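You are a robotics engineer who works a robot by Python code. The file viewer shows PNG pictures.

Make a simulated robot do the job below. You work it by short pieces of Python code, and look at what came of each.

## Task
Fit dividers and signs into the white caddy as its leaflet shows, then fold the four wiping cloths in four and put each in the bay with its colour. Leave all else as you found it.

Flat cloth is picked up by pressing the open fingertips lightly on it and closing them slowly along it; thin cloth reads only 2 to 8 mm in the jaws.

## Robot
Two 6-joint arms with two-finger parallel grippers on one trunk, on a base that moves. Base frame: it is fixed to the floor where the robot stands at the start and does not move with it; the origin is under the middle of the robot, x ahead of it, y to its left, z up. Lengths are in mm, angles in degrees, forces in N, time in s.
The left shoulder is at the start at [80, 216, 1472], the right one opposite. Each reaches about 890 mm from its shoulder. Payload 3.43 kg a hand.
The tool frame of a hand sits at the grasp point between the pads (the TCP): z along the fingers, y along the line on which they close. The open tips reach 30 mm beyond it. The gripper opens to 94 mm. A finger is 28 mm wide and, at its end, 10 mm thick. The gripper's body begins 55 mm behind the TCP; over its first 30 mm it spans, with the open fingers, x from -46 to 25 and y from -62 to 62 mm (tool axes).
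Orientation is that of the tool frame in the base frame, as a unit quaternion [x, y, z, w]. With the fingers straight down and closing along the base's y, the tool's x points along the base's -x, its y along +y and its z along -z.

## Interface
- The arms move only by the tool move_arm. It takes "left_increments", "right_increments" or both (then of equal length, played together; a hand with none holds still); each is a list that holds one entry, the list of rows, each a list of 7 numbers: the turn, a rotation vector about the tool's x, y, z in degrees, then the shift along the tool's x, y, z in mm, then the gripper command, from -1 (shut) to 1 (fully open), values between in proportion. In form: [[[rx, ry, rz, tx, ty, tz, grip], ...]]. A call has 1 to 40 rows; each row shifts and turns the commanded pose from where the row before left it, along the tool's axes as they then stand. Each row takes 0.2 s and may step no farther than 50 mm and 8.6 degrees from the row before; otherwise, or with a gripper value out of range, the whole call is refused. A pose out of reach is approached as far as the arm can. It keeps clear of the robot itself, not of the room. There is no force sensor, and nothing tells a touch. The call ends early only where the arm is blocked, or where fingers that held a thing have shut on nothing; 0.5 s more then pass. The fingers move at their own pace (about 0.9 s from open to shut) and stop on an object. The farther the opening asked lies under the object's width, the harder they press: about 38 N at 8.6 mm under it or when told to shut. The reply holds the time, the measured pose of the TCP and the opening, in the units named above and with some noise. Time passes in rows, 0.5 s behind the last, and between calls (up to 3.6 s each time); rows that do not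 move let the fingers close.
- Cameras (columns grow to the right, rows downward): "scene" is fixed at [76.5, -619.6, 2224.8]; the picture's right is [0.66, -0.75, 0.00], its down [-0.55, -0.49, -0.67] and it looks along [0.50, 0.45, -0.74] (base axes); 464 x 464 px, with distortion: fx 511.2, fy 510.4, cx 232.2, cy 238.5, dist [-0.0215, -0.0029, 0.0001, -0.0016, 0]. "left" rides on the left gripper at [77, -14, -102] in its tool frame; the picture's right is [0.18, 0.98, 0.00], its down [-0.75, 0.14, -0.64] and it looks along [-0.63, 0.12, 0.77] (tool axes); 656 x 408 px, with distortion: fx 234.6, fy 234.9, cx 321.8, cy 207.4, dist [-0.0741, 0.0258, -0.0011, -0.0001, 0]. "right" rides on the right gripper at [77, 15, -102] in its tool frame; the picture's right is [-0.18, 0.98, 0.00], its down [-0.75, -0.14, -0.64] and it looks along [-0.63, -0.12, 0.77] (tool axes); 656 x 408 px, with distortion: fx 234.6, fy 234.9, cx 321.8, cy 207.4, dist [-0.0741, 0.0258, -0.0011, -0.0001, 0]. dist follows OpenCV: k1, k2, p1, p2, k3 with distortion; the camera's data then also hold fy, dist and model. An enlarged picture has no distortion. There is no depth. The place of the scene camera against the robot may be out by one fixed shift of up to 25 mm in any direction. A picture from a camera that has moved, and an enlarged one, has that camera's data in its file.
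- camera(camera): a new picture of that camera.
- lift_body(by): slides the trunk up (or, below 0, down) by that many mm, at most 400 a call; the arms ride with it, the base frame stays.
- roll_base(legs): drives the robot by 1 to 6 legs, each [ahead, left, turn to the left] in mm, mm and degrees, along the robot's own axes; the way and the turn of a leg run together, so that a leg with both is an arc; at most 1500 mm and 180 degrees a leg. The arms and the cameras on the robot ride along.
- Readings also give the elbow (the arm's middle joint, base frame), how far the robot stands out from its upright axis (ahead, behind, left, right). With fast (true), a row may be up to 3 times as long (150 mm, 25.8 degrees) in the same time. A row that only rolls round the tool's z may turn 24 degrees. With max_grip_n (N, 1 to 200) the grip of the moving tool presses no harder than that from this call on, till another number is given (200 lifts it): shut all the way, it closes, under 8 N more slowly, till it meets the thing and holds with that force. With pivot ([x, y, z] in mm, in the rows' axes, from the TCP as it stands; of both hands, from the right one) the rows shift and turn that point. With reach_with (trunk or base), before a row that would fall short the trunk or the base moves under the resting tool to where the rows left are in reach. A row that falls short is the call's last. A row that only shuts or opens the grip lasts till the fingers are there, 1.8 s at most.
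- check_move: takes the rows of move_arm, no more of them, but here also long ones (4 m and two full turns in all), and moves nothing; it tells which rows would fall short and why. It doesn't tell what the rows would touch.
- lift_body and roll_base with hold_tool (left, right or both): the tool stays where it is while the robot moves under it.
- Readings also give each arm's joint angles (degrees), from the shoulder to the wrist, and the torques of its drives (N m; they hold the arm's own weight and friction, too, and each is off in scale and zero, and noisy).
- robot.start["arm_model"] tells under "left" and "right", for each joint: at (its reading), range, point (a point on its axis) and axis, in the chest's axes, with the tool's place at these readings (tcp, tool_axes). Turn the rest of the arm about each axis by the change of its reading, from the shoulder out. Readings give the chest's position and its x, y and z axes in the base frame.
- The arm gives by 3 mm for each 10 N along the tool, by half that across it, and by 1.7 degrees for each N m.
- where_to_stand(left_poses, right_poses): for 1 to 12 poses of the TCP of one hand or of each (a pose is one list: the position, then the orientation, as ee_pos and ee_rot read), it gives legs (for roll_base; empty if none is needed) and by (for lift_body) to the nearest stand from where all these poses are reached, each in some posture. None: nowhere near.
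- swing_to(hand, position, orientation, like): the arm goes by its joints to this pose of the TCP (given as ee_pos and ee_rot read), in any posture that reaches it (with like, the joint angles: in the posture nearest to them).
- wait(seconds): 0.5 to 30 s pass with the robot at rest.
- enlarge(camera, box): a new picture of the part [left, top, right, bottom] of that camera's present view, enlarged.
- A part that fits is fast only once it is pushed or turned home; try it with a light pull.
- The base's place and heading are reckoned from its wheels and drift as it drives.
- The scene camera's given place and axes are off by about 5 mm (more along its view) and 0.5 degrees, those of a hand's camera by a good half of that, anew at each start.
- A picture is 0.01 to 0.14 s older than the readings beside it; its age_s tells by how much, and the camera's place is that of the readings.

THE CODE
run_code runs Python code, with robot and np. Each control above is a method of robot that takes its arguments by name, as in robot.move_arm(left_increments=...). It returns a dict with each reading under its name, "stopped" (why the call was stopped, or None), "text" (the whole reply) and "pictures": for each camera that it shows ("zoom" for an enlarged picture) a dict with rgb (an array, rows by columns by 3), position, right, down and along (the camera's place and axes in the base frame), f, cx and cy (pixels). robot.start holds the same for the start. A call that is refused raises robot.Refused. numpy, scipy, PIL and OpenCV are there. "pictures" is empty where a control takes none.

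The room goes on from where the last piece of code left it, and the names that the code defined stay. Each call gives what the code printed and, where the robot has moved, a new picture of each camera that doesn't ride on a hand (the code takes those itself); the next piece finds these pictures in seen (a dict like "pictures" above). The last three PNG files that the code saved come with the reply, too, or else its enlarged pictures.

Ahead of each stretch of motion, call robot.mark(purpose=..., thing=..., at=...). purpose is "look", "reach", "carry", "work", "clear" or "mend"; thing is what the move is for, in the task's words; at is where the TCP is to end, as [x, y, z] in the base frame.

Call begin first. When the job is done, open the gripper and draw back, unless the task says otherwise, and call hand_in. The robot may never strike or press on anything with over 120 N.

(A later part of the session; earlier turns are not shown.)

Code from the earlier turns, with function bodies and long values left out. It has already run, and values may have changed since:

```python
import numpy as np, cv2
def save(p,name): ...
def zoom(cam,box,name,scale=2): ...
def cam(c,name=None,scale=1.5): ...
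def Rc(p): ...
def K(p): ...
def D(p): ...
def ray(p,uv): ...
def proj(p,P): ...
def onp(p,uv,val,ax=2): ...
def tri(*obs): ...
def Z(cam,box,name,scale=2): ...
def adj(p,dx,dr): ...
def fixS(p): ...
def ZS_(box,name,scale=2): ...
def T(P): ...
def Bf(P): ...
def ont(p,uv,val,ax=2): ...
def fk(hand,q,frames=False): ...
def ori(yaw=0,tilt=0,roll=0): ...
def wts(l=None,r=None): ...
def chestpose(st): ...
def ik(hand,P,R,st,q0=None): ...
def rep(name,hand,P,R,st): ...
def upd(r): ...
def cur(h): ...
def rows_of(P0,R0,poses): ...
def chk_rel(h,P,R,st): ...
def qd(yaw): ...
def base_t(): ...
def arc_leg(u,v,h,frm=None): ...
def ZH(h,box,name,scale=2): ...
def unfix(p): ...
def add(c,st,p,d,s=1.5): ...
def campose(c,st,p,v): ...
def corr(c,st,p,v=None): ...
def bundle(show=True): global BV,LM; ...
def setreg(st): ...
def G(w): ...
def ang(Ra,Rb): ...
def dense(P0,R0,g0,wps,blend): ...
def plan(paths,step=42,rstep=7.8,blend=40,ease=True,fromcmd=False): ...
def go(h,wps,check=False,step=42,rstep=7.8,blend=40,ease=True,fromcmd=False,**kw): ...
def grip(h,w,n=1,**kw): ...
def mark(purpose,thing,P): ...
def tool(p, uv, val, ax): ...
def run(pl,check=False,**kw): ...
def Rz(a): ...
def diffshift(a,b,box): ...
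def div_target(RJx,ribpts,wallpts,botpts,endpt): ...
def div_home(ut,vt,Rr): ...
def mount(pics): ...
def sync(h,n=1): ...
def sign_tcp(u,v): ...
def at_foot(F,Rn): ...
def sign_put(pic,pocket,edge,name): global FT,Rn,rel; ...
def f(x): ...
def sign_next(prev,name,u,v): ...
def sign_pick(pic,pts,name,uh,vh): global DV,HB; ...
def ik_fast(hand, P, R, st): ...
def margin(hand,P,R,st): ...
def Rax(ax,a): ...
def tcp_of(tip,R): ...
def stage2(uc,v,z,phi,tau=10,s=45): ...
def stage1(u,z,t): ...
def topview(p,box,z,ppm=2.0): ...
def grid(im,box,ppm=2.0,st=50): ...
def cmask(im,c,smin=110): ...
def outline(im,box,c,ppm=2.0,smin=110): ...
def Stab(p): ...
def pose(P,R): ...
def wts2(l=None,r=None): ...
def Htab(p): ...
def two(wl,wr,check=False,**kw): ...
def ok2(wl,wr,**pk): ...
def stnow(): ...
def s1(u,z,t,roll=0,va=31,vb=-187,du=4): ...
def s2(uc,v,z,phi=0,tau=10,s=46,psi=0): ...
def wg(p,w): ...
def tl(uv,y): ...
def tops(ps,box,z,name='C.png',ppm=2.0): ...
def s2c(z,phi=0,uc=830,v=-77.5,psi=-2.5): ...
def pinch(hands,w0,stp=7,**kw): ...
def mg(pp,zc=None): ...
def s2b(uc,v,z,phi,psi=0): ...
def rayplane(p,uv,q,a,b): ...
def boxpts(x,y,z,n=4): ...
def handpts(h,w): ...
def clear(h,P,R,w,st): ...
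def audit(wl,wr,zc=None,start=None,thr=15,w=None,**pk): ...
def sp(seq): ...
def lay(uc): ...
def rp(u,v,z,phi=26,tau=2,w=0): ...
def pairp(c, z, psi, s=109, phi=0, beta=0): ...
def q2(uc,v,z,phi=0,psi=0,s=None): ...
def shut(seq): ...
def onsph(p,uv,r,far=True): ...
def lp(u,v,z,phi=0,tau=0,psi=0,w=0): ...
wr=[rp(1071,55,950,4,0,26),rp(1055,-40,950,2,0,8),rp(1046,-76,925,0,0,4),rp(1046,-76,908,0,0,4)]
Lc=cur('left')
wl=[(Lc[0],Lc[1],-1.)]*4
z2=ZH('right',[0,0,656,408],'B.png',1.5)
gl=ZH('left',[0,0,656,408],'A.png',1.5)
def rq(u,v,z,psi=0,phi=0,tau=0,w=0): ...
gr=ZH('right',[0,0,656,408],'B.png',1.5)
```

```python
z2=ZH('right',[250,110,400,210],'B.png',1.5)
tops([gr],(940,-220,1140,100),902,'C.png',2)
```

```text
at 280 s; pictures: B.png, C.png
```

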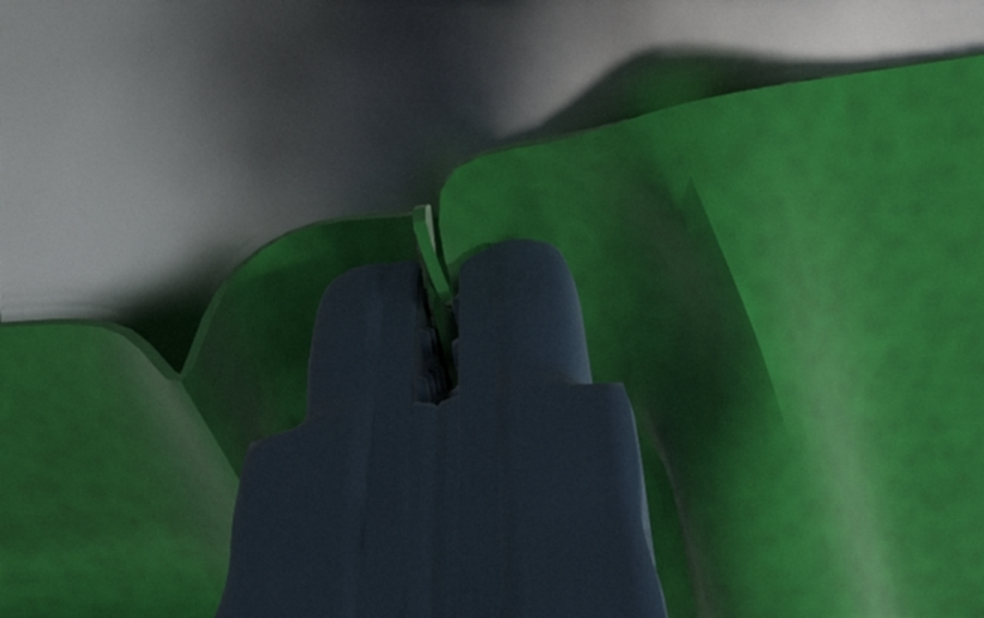

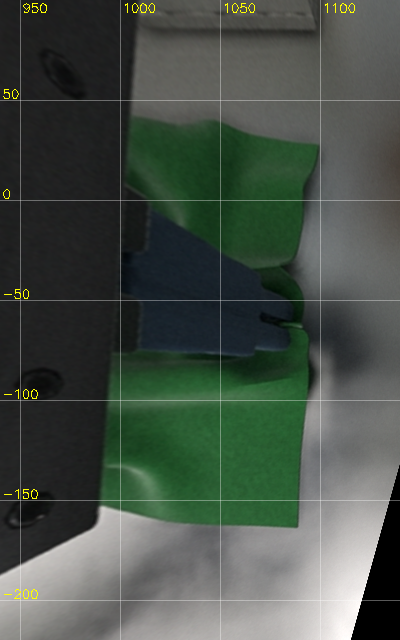

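```python
seq=[pairp((966,-52),960,-6,109,phi=3),pairp((950,-58),1035,-12,111,phi=13,beta=3),pairp((905,-70),1048,-38,112,phi=12,beta=8),pairp((830,-72),1046,-66,112,phi=6,beta=12),pairp((748,-78),1032,-92,112,beta=14)]
wl,wr=shut(seq)
res=audit(wl,wr)
if all(k[1]=='table' for k in res) and ok2(wl,wr,step=26,rstep=6):
    mark('work','green cloth (first fold)',seq[-1][1][0])
    two(wl,wr,step=26,rstep=6)
    gl=ZH('left',[170,40,470,240],'A.png',1.5); gr=ZH('right',[170,40,470,240],'B.png',1.5)
```

```text
joint margin 5 hand gap 27 {('right', 'table'): (1, 0.0)}
21 every row is in reach
t=284.7 left n=21 at [ 752.93   27.1  1060.89] err [ 1.02  0.42 -0.22] rot [-0.11  0.05 -0.04] w 9.2 chest 1491.8
t=284.7 right n=21 at [ 745.03 -197.53 1060.59] err [ 0.94 -0.34 -0.52] rot [-0.44  0.2   0.06] w 2.6 chest 1491.8
at 285 s; pictures: scene, A.png, B.png
```

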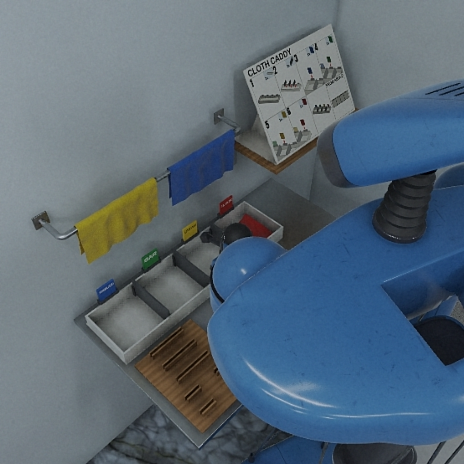

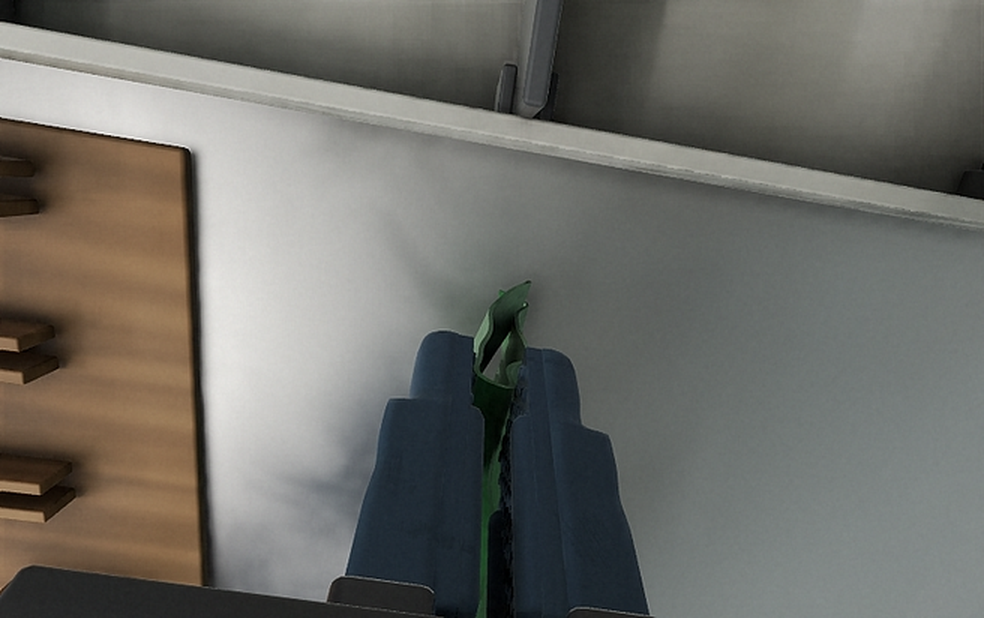

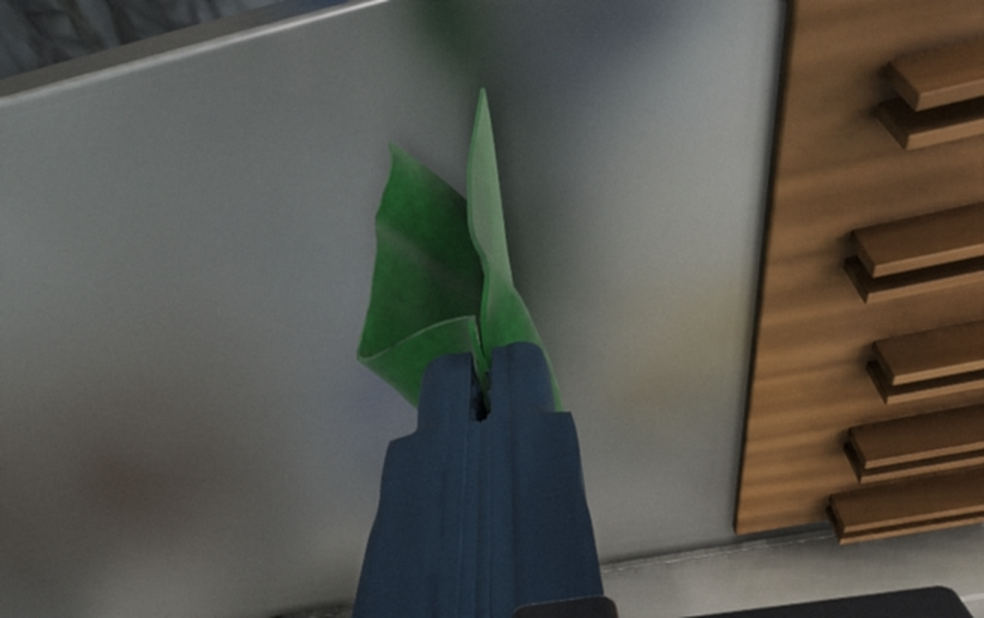

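```python
seq=[pairp((756,-78),1018,-92,112,phi=-1,beta=14),pairp((790,-78),995,-92,112,phi=-6,beta=14),pairp((845,-78),945,-92,112,phi=-14,beta=11),pairp((882,-78),909.5,-92,112,phi=-18,beta=7)]
wl,wr=shut(seq)
res=audit(wl,wr)
assert all(k[1]=='table' and v[0]>=2 for k,v in res.items())
if ok2(wl,wr,step=16):
    mark('work','green cloth (first fold)',seq[-1][1][0])
    two(wl,wr,step=16)
    gl=ZH('left',[0,0,656,408],'A.png',1.5); gr=ZH('right',[0,0,656,408],'B.png',1.5)
    tops([gl,gr],(700,-250,960,90),903,'C.png',2)
```

```text
joint margin 1 hand gap 28 {('left', 'table'): (4, 4.0), ('right', 'table'): (4, 4.0)}
13 every row is in reach
t=289.2 left n=13 at [894.39  29.64 938.39] err [-0.78 -0.5   0.61] rot [ 0.25 -0.15 -0.01] w 8.9 chest 1491.8
t=289.2 right n=13 at [ 886.5  -193.29  937.69] err [-0.85  0.44 -0.09] rot [ 0.25  0.01 -0.  ] w 2.6 chest 1491.8
at 289 s; pictures: scene, A.png, B.png, C.png
```

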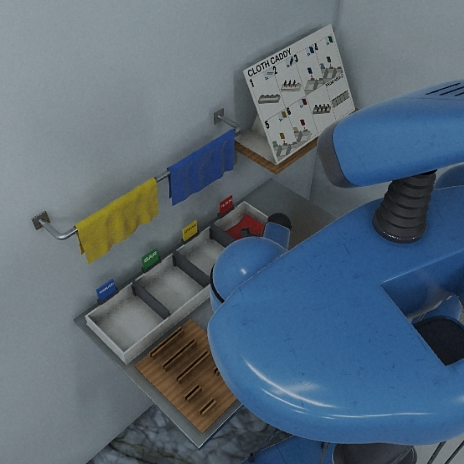

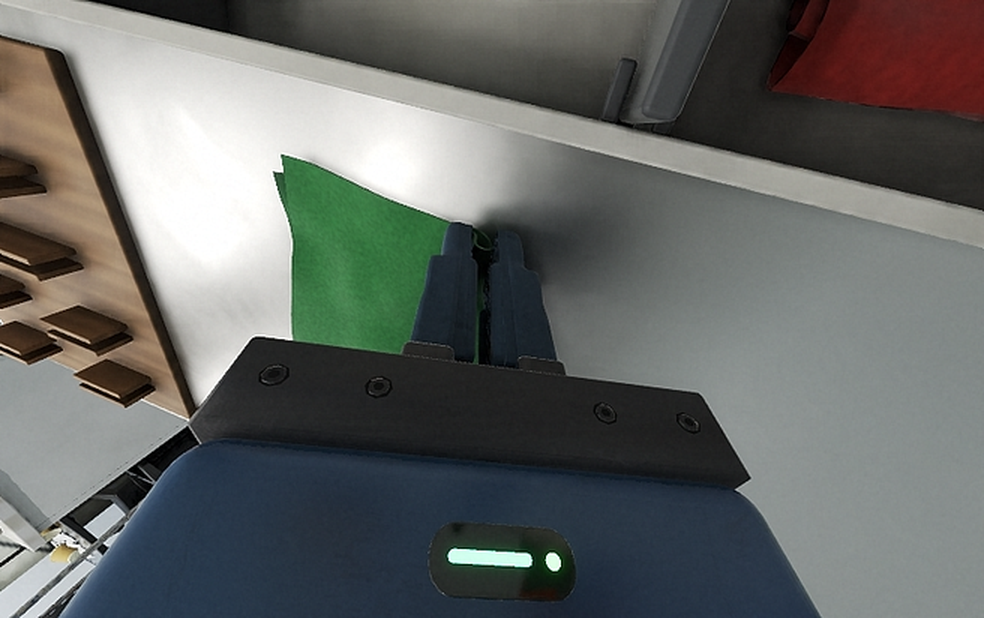

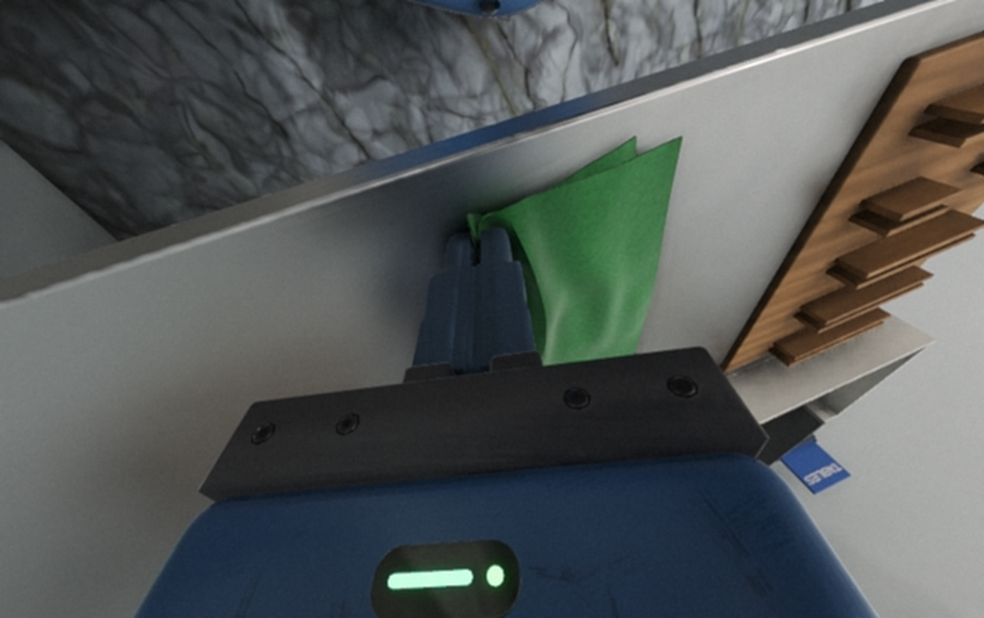

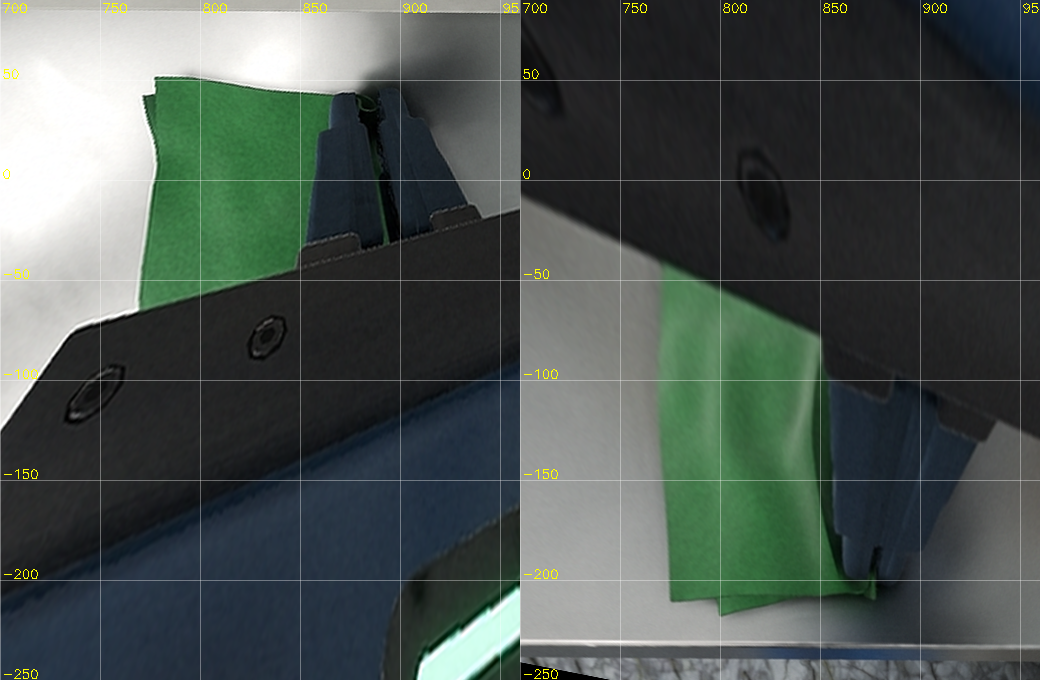

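```python
z2=ZH('right',[280,80,470,250],'B.png',1.5); z1=ZH('left',[170,90,380,240],'A.png',1.5)
```

```text
at 289 s; pictures: B.png, A.png
```

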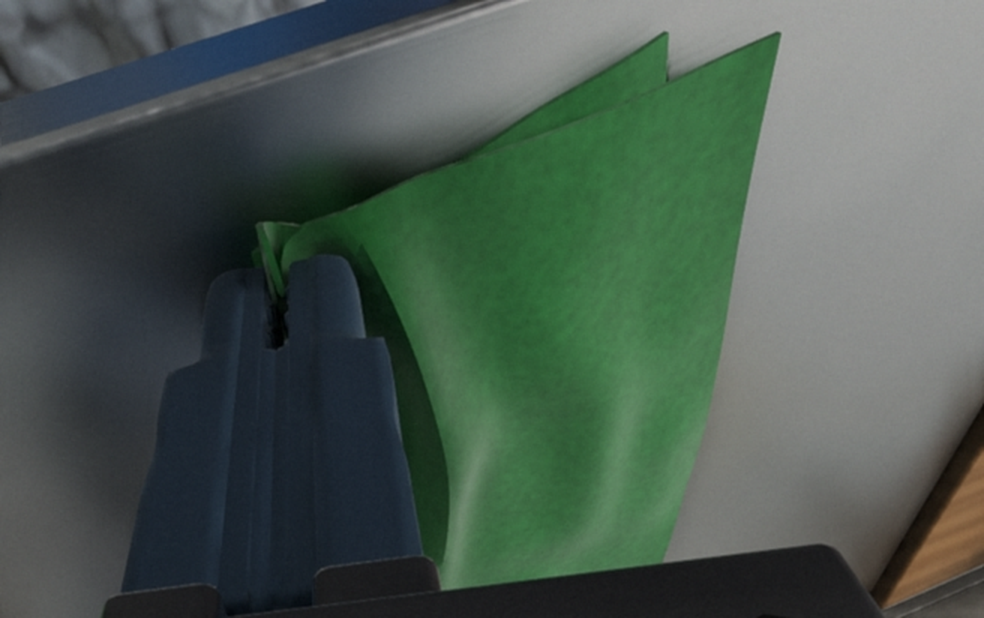

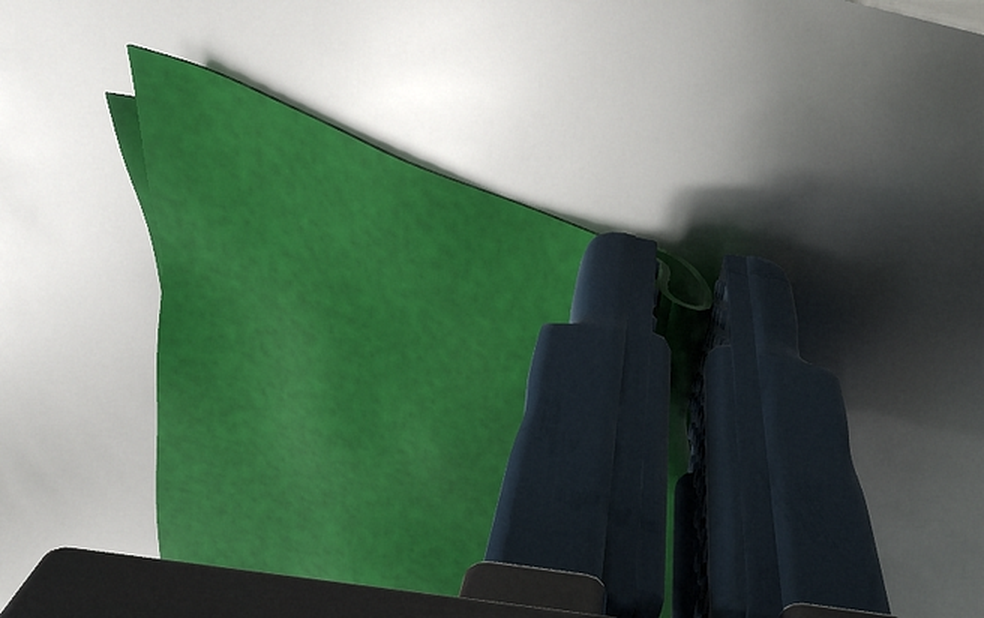

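```python
up=pairp((885,-78),950,-92,112,phi=-14,beta=8)
mid=s2(850,-78,990,0,6,92,-50)
pre=s2(830,-80,965,0,8,66,-14)
wl=[wg(up[0],26),wg(mid[0],38),wg(pre[0],46)]; wr=[wg(up[1],26),wg(mid[1],38),wg(pre[1],46)]
res=audit(wl,wr)
assert all(k[1]=='table' and v[0]>=2 for k,v in res.items())
if ok2(wl,wr,step=34):
    mark('clear','green cloth',up[1][0])
    grip(['left','right'],26)
    mark('reach','green cloth (second fold)',pre[1][0])
    two(wl,wr,step=34)
    sync('left');sync('right')
    gl=ZH('left',[0,0,656,408],'A.png',1.5); gr=ZH('right',[0,0,656,408],'B.png',1.5)
    tops([gl,gr],(700,-250,960,90),903,'C.png',2)
```

```text
joint margin 2 hand gap 66 {('left', 'table'): (4, 0.0), ('right', 'table'): (4, 0.0)}
13 every row is in reach
t=289.9 left w 25.9 [895.1  30.5 938.2] None
t=289.9 right w 26.6 [ 887.1 -194.   937.5] None
t=293.1 left n=13 at [761.78 -62.96 994.99] err [-0.13  0.06  0.28] rot [-0.21 -0.22 -0.07] w 45.1 chest 1491.8
t=293.1 right n=13 at [898.02 -96.25 994.39] err [-0.07  0.73 -0.32] rot [-0.03  0.    0.07] w 46.6 chest 1491.8
at 293 s; pictures: scene, A.png, B.png, C.png
```

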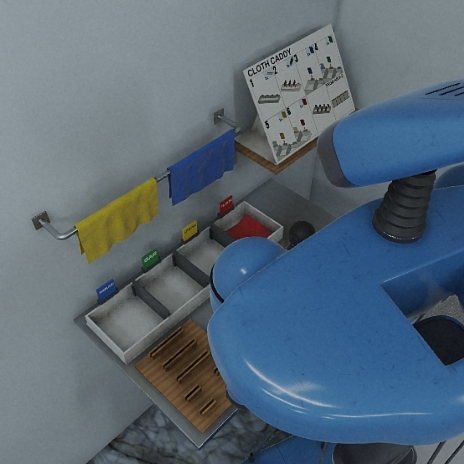

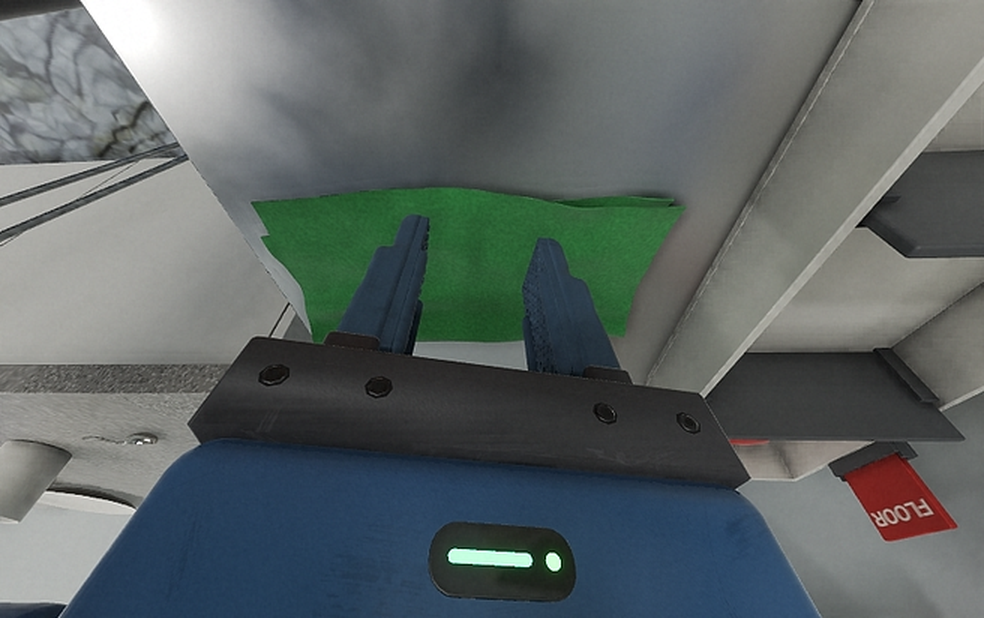

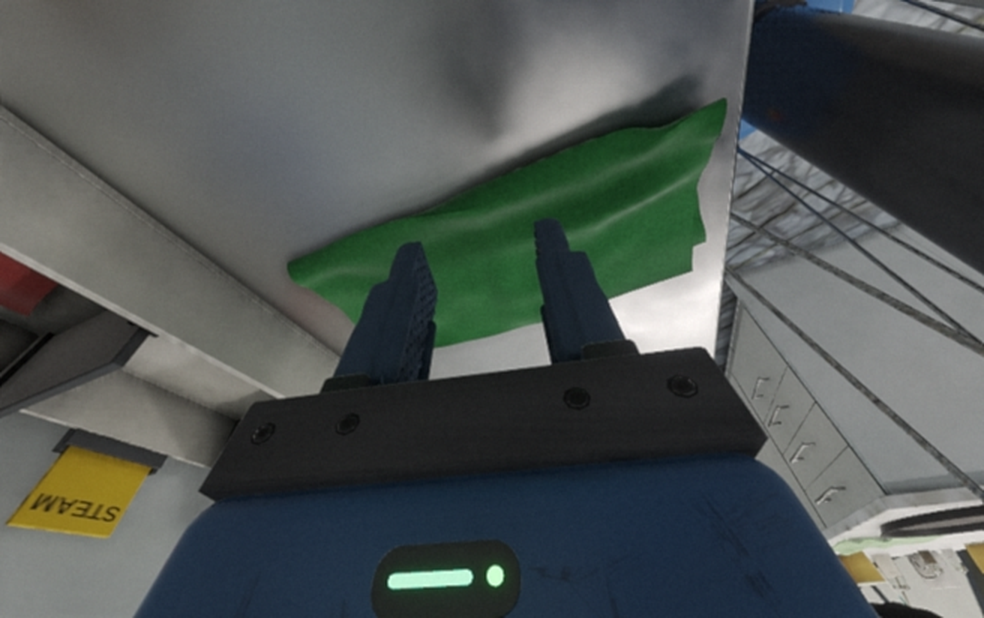

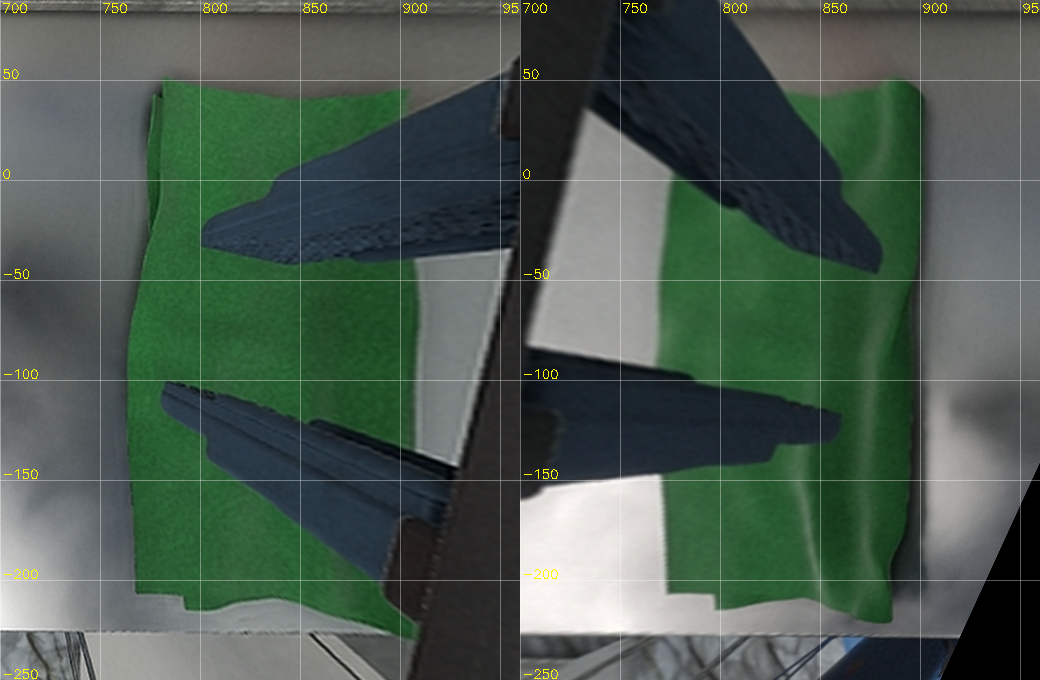

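```python
z1=ZH('left',[240,100,400,180],'A.png',1.5); z3=ZH('left',[150,100,290,230],'C.png',1.5); z2=ZH('right',[350,50,500,200],'B.png',1.5)
```

```text
at 293 s; pictures: A.png, C.png, B.png
```

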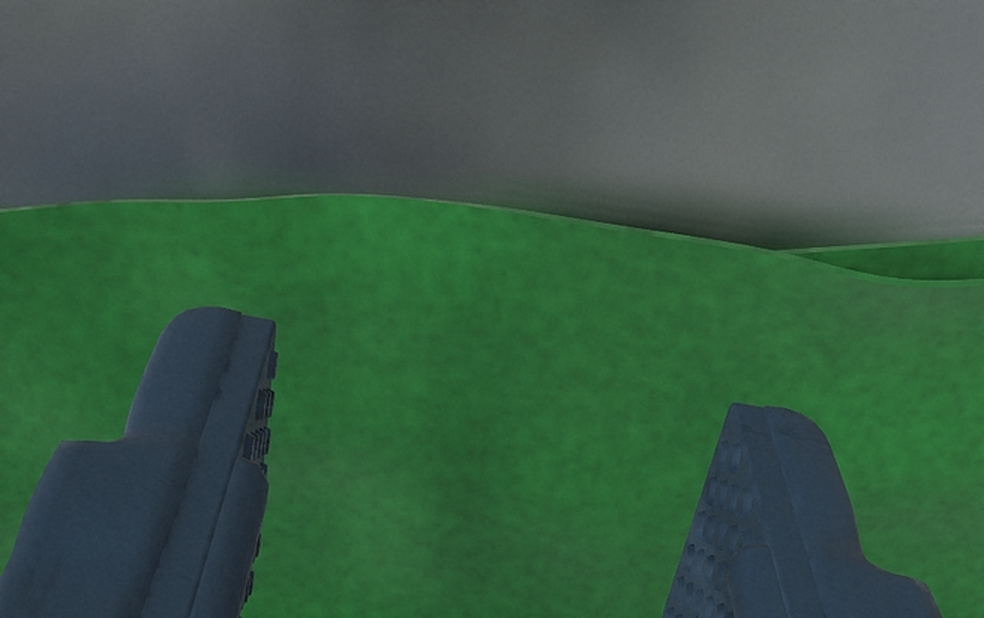

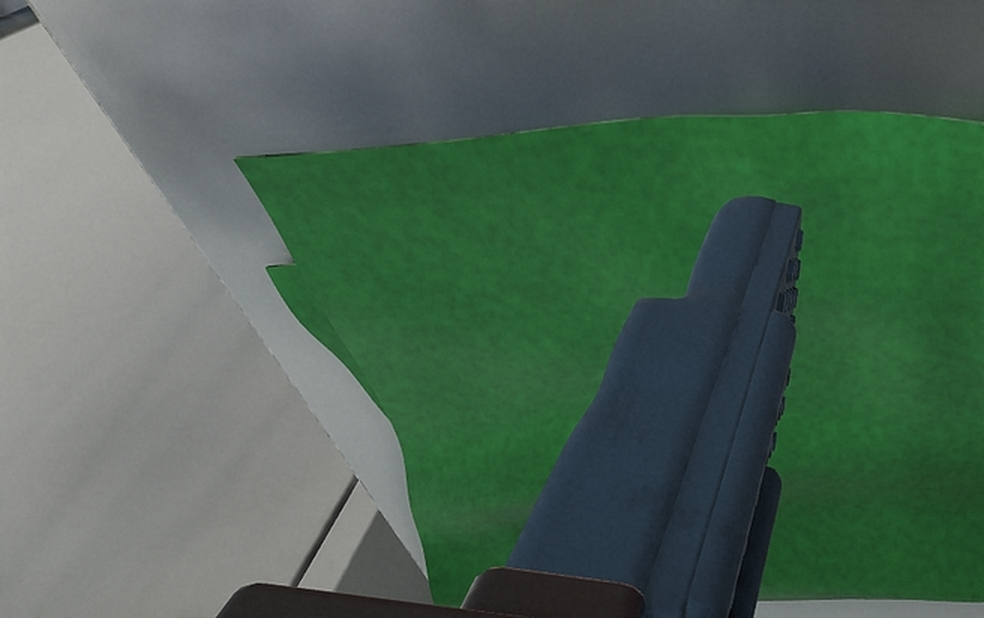

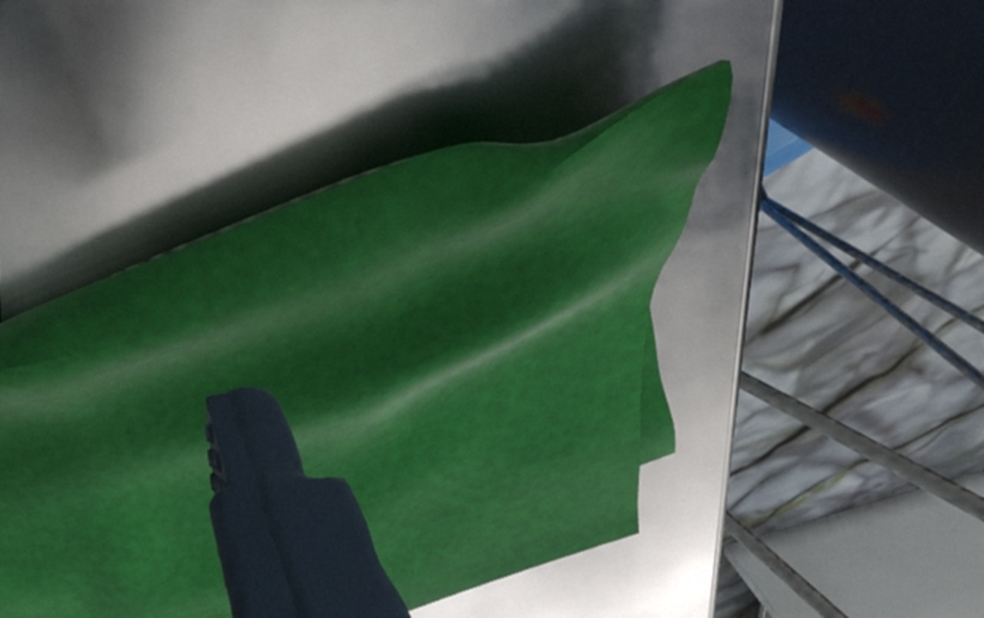

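```python
def q3(uc,v,z,phi=0,psi=0,s=42.5,tl=1,tr=11):
    Q=Rz(psi)@Rax([1,0,0],phi); RL=Q@ori(-90,tl); RR=Q@ori(90,tr); d=Rz(psi)@[s,0,0]; c=np.array([uc,v,z],float)
    dz=Q@[0,0,14*(np.sin(np.radians(tr))-np.sin(np.radians(tl)))]
    return (tcp_of(c-d,RL),RL),(tcp_of(c+d+dz,RR),RR)
cc=(837,-83)
seq=[q3(*cc,942,0,-2.5),q3(*cc,910,0,-2.5)]; e=q3(*cc,899.8,0,-2.5)
wl,wr=sp([(wg(a,46),wg(b,46)) for a,b in seq])
res=audit(wl,wr); print(e[0][0],e[1][0]); ok2(wl,wr,step=28,blend=20)
```

```text
joint margin 8 hand gap 15 {('left', 'table'): (10, 2.0), ('right', 'table'): (10, 2.0)}
[794.  -81.1 929.8] [885.2 -85.1 931.7]
4 every row is in reach
at 293 s; pictures: scene
```

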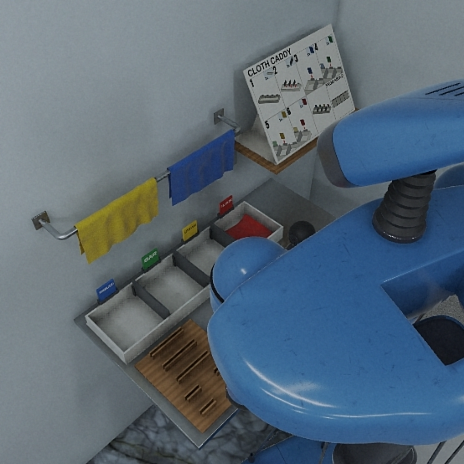

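```python
mark('reach','green cloth (second fold)',e[1][0])
two(wl,wr,step=28,blend=20)
two([wg(e[0],46)],[wg(e[1],46)],step=5.5,fromcmd=True)
sync('left');sync('right'); print(cur('left')[0],cur('right')[0])
z1=ZH('left',[200,80,450,240],'A.png',1.5); z2=ZH('right',[200,80,450,240],'B.png',1.5)
```

```text
t=295.1 left n=4 at [792.99 -81.35 940.19] err [-1.03 -0.22  0.2 ] rot [-0.07  0.31 -0.1 ] w 45.1 chest 1491.8
t=295.1 right n=4 at [885.92 -85.27 942.09] err [ 0.74 -0.16  0.22] rot [-0.05  0.03  0.22] w 45.5 chest 1491.8
t=295.9 left n=3 at [793.28 -81.13 932.59] err [-0.74 -0.01  2.8 ] rot [0.05 0.31 0.01] w 44.8 chest 1492.1
t=295.9 right n=3 at [886.11 -85.06 933.99] err [0.93 0.05 2.32] rot [0.06 0.03 0.21] w 45.5 chest 1492.1
[793.3 -81.3 932.6] [885.3 -85.2 934.2]
at 296 s; pictures: scene, A.png, B.png
```

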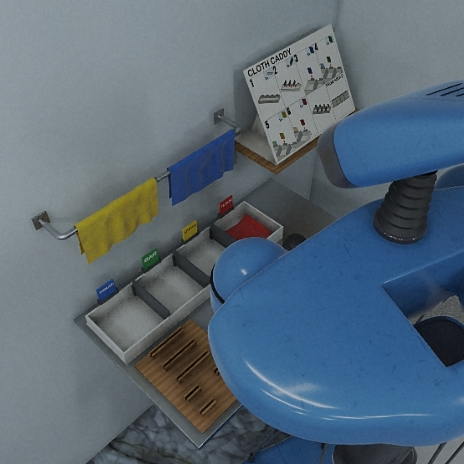

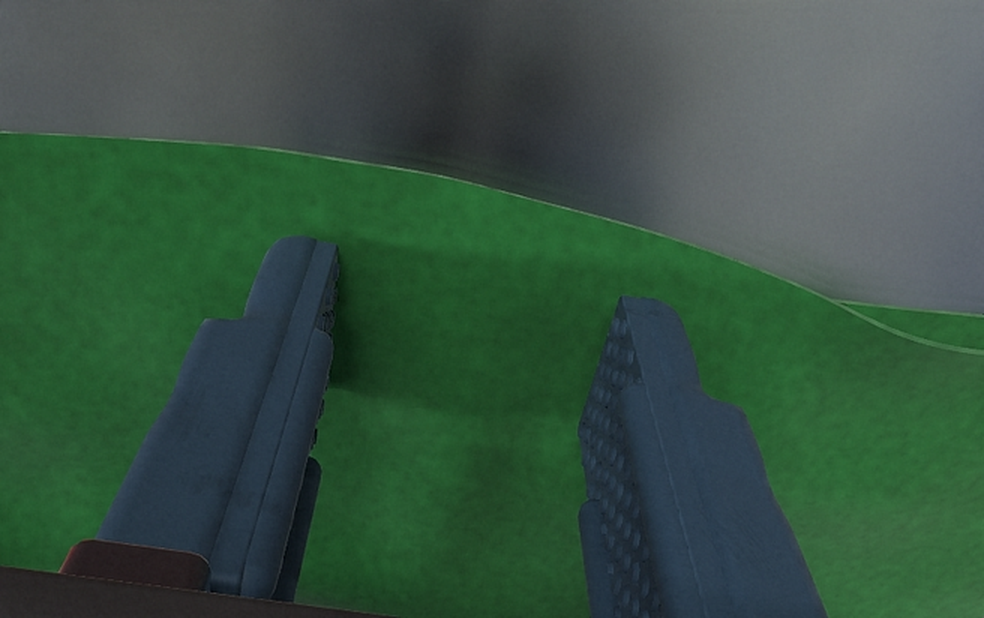

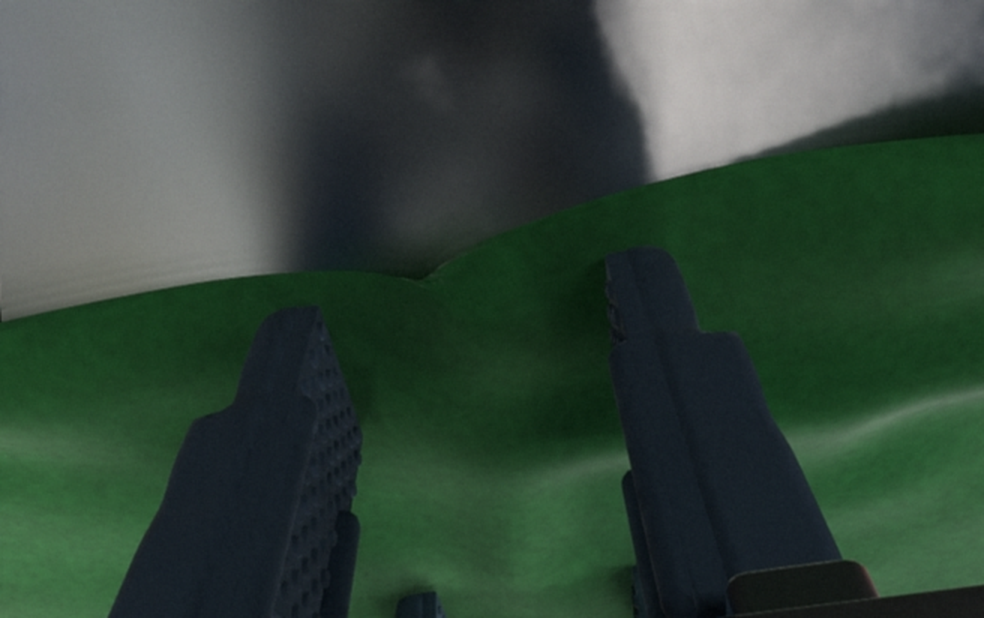

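```python
mark('work','green cloth (second fold)',e[1][0])
pinch(['left','right'],46,stp=6.2,max_grip_n=25)
z1=ZH('left',[250,110,400,200],'A.png',1.5); z2=ZH('right',[250,110,400,200],'B.png',1.5)
gl=ZH('left',[0,0,656,408],None,1.5); gr=ZH('right',[0,0,656,408],None,1.5)
tops([gl,gr],(700,-250,960,90),903,'C.png',2)
```

```text
t=299.4 left w 10.0 [793.9 -81.4 932.7] None
t=299.4 right w 2.6 [885.4 -84.7 934.3] None
at 299 s; pictures: scene, A.png, B.png, C.png
```

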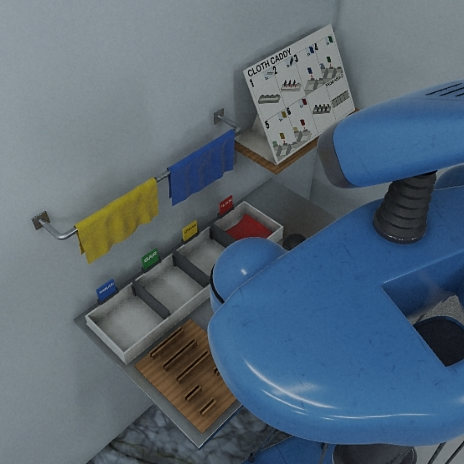

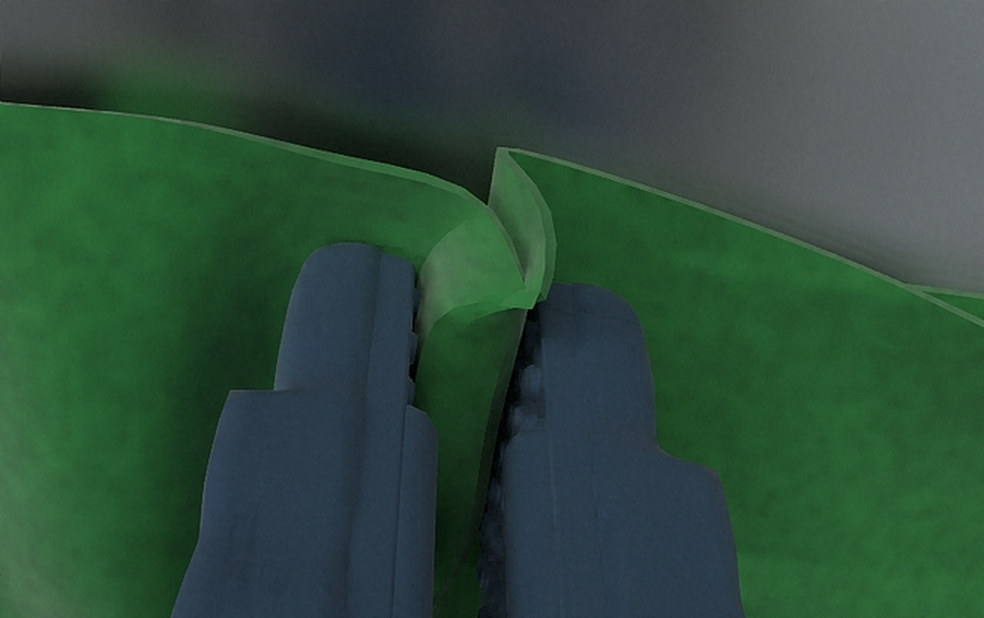

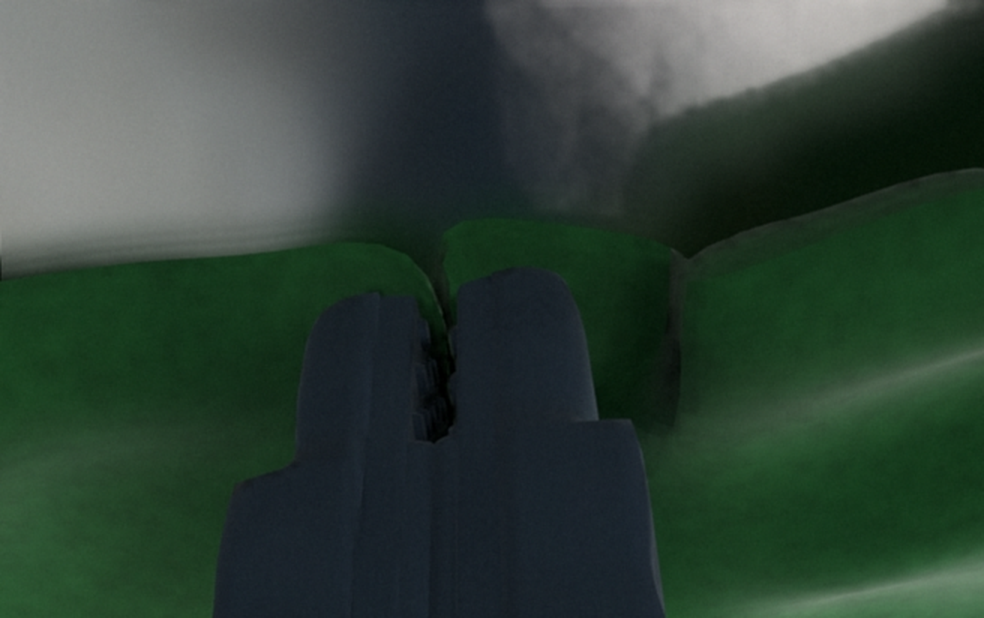

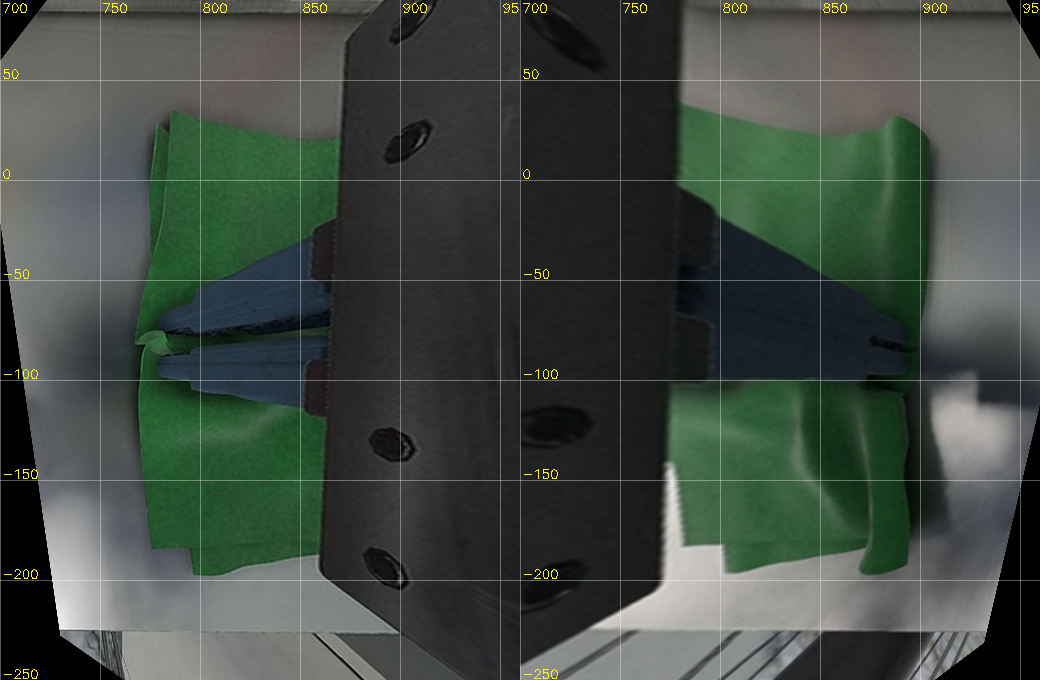

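```python
grip(['left','right'],0,max_grip_n=200)
z1=ZH('left',[250,110,400,200],'A.png',1.5); z2=ZH('right',[250,110,400,200],'B.png',1.5)
```

```text
t=299.9 left w 8.9 [793.9 -81.2 932.7] None
t=299.9 right w 2.6 [885.4 -84.7 934.3] None
at 300 s; pictures: scene, A.png, B.png
```

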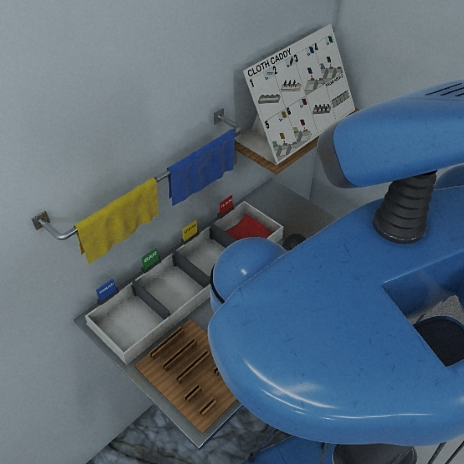

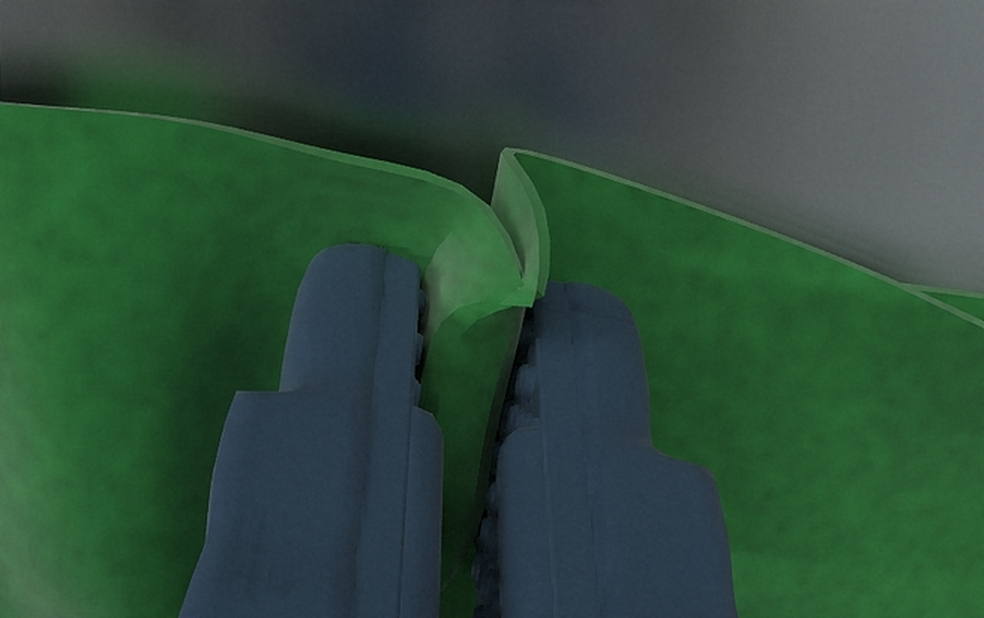

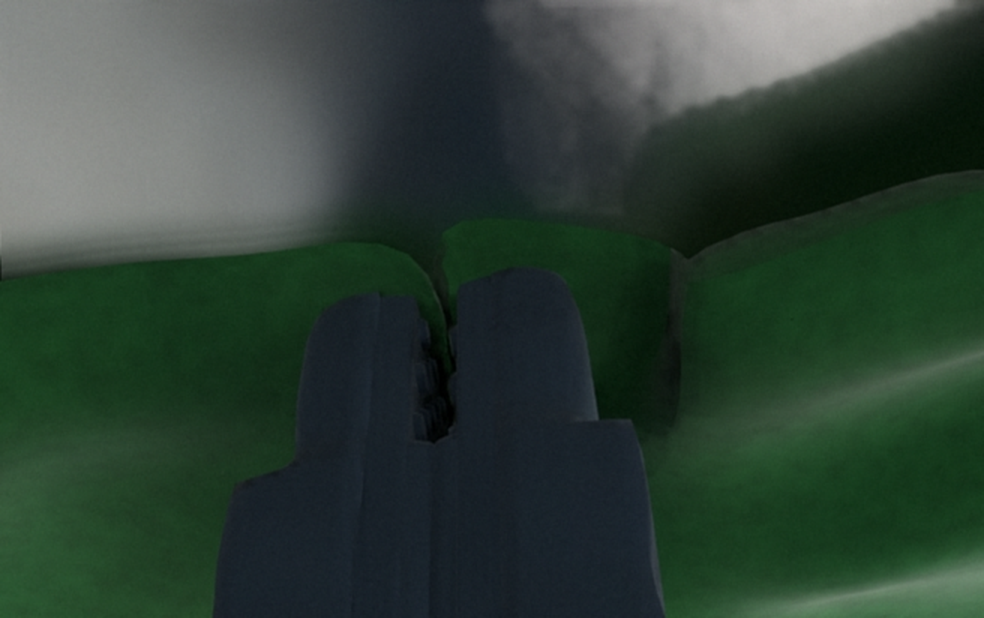

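```python
wl,wr=shut([q3(837,-83,946,3,-2.5)])
two(wl,wr,step=16)
z1=ZH('left',[200,60,450,220],'A.png',1.5); z2=ZH('right',[200,60,450,220],'B.png',1.5)
gl=ZH('left',[0,0,656,408],None,1.5); gr=ZH('right',[0,0,656,408],None,1.5)
tops([gl,gr],(700,-250,960,90),903,'C.png',2)
```

```text
t=301.2 left n=4 at [793.75 -82.41 973.79] err [-0.2   0.28 -2.16] rot [-0.2   0.11 -0.08] w 8.9 chest 1491.8
t=301.2 right n=4 at [885.31 -87.   975.29] err [ 0.21 -0.23 -2.54] rot [-0.42 -0.17 -0.04] w 2.6 chest 1491.8
at 301 s; pictures: scene, A.png, B.png, C.png
```

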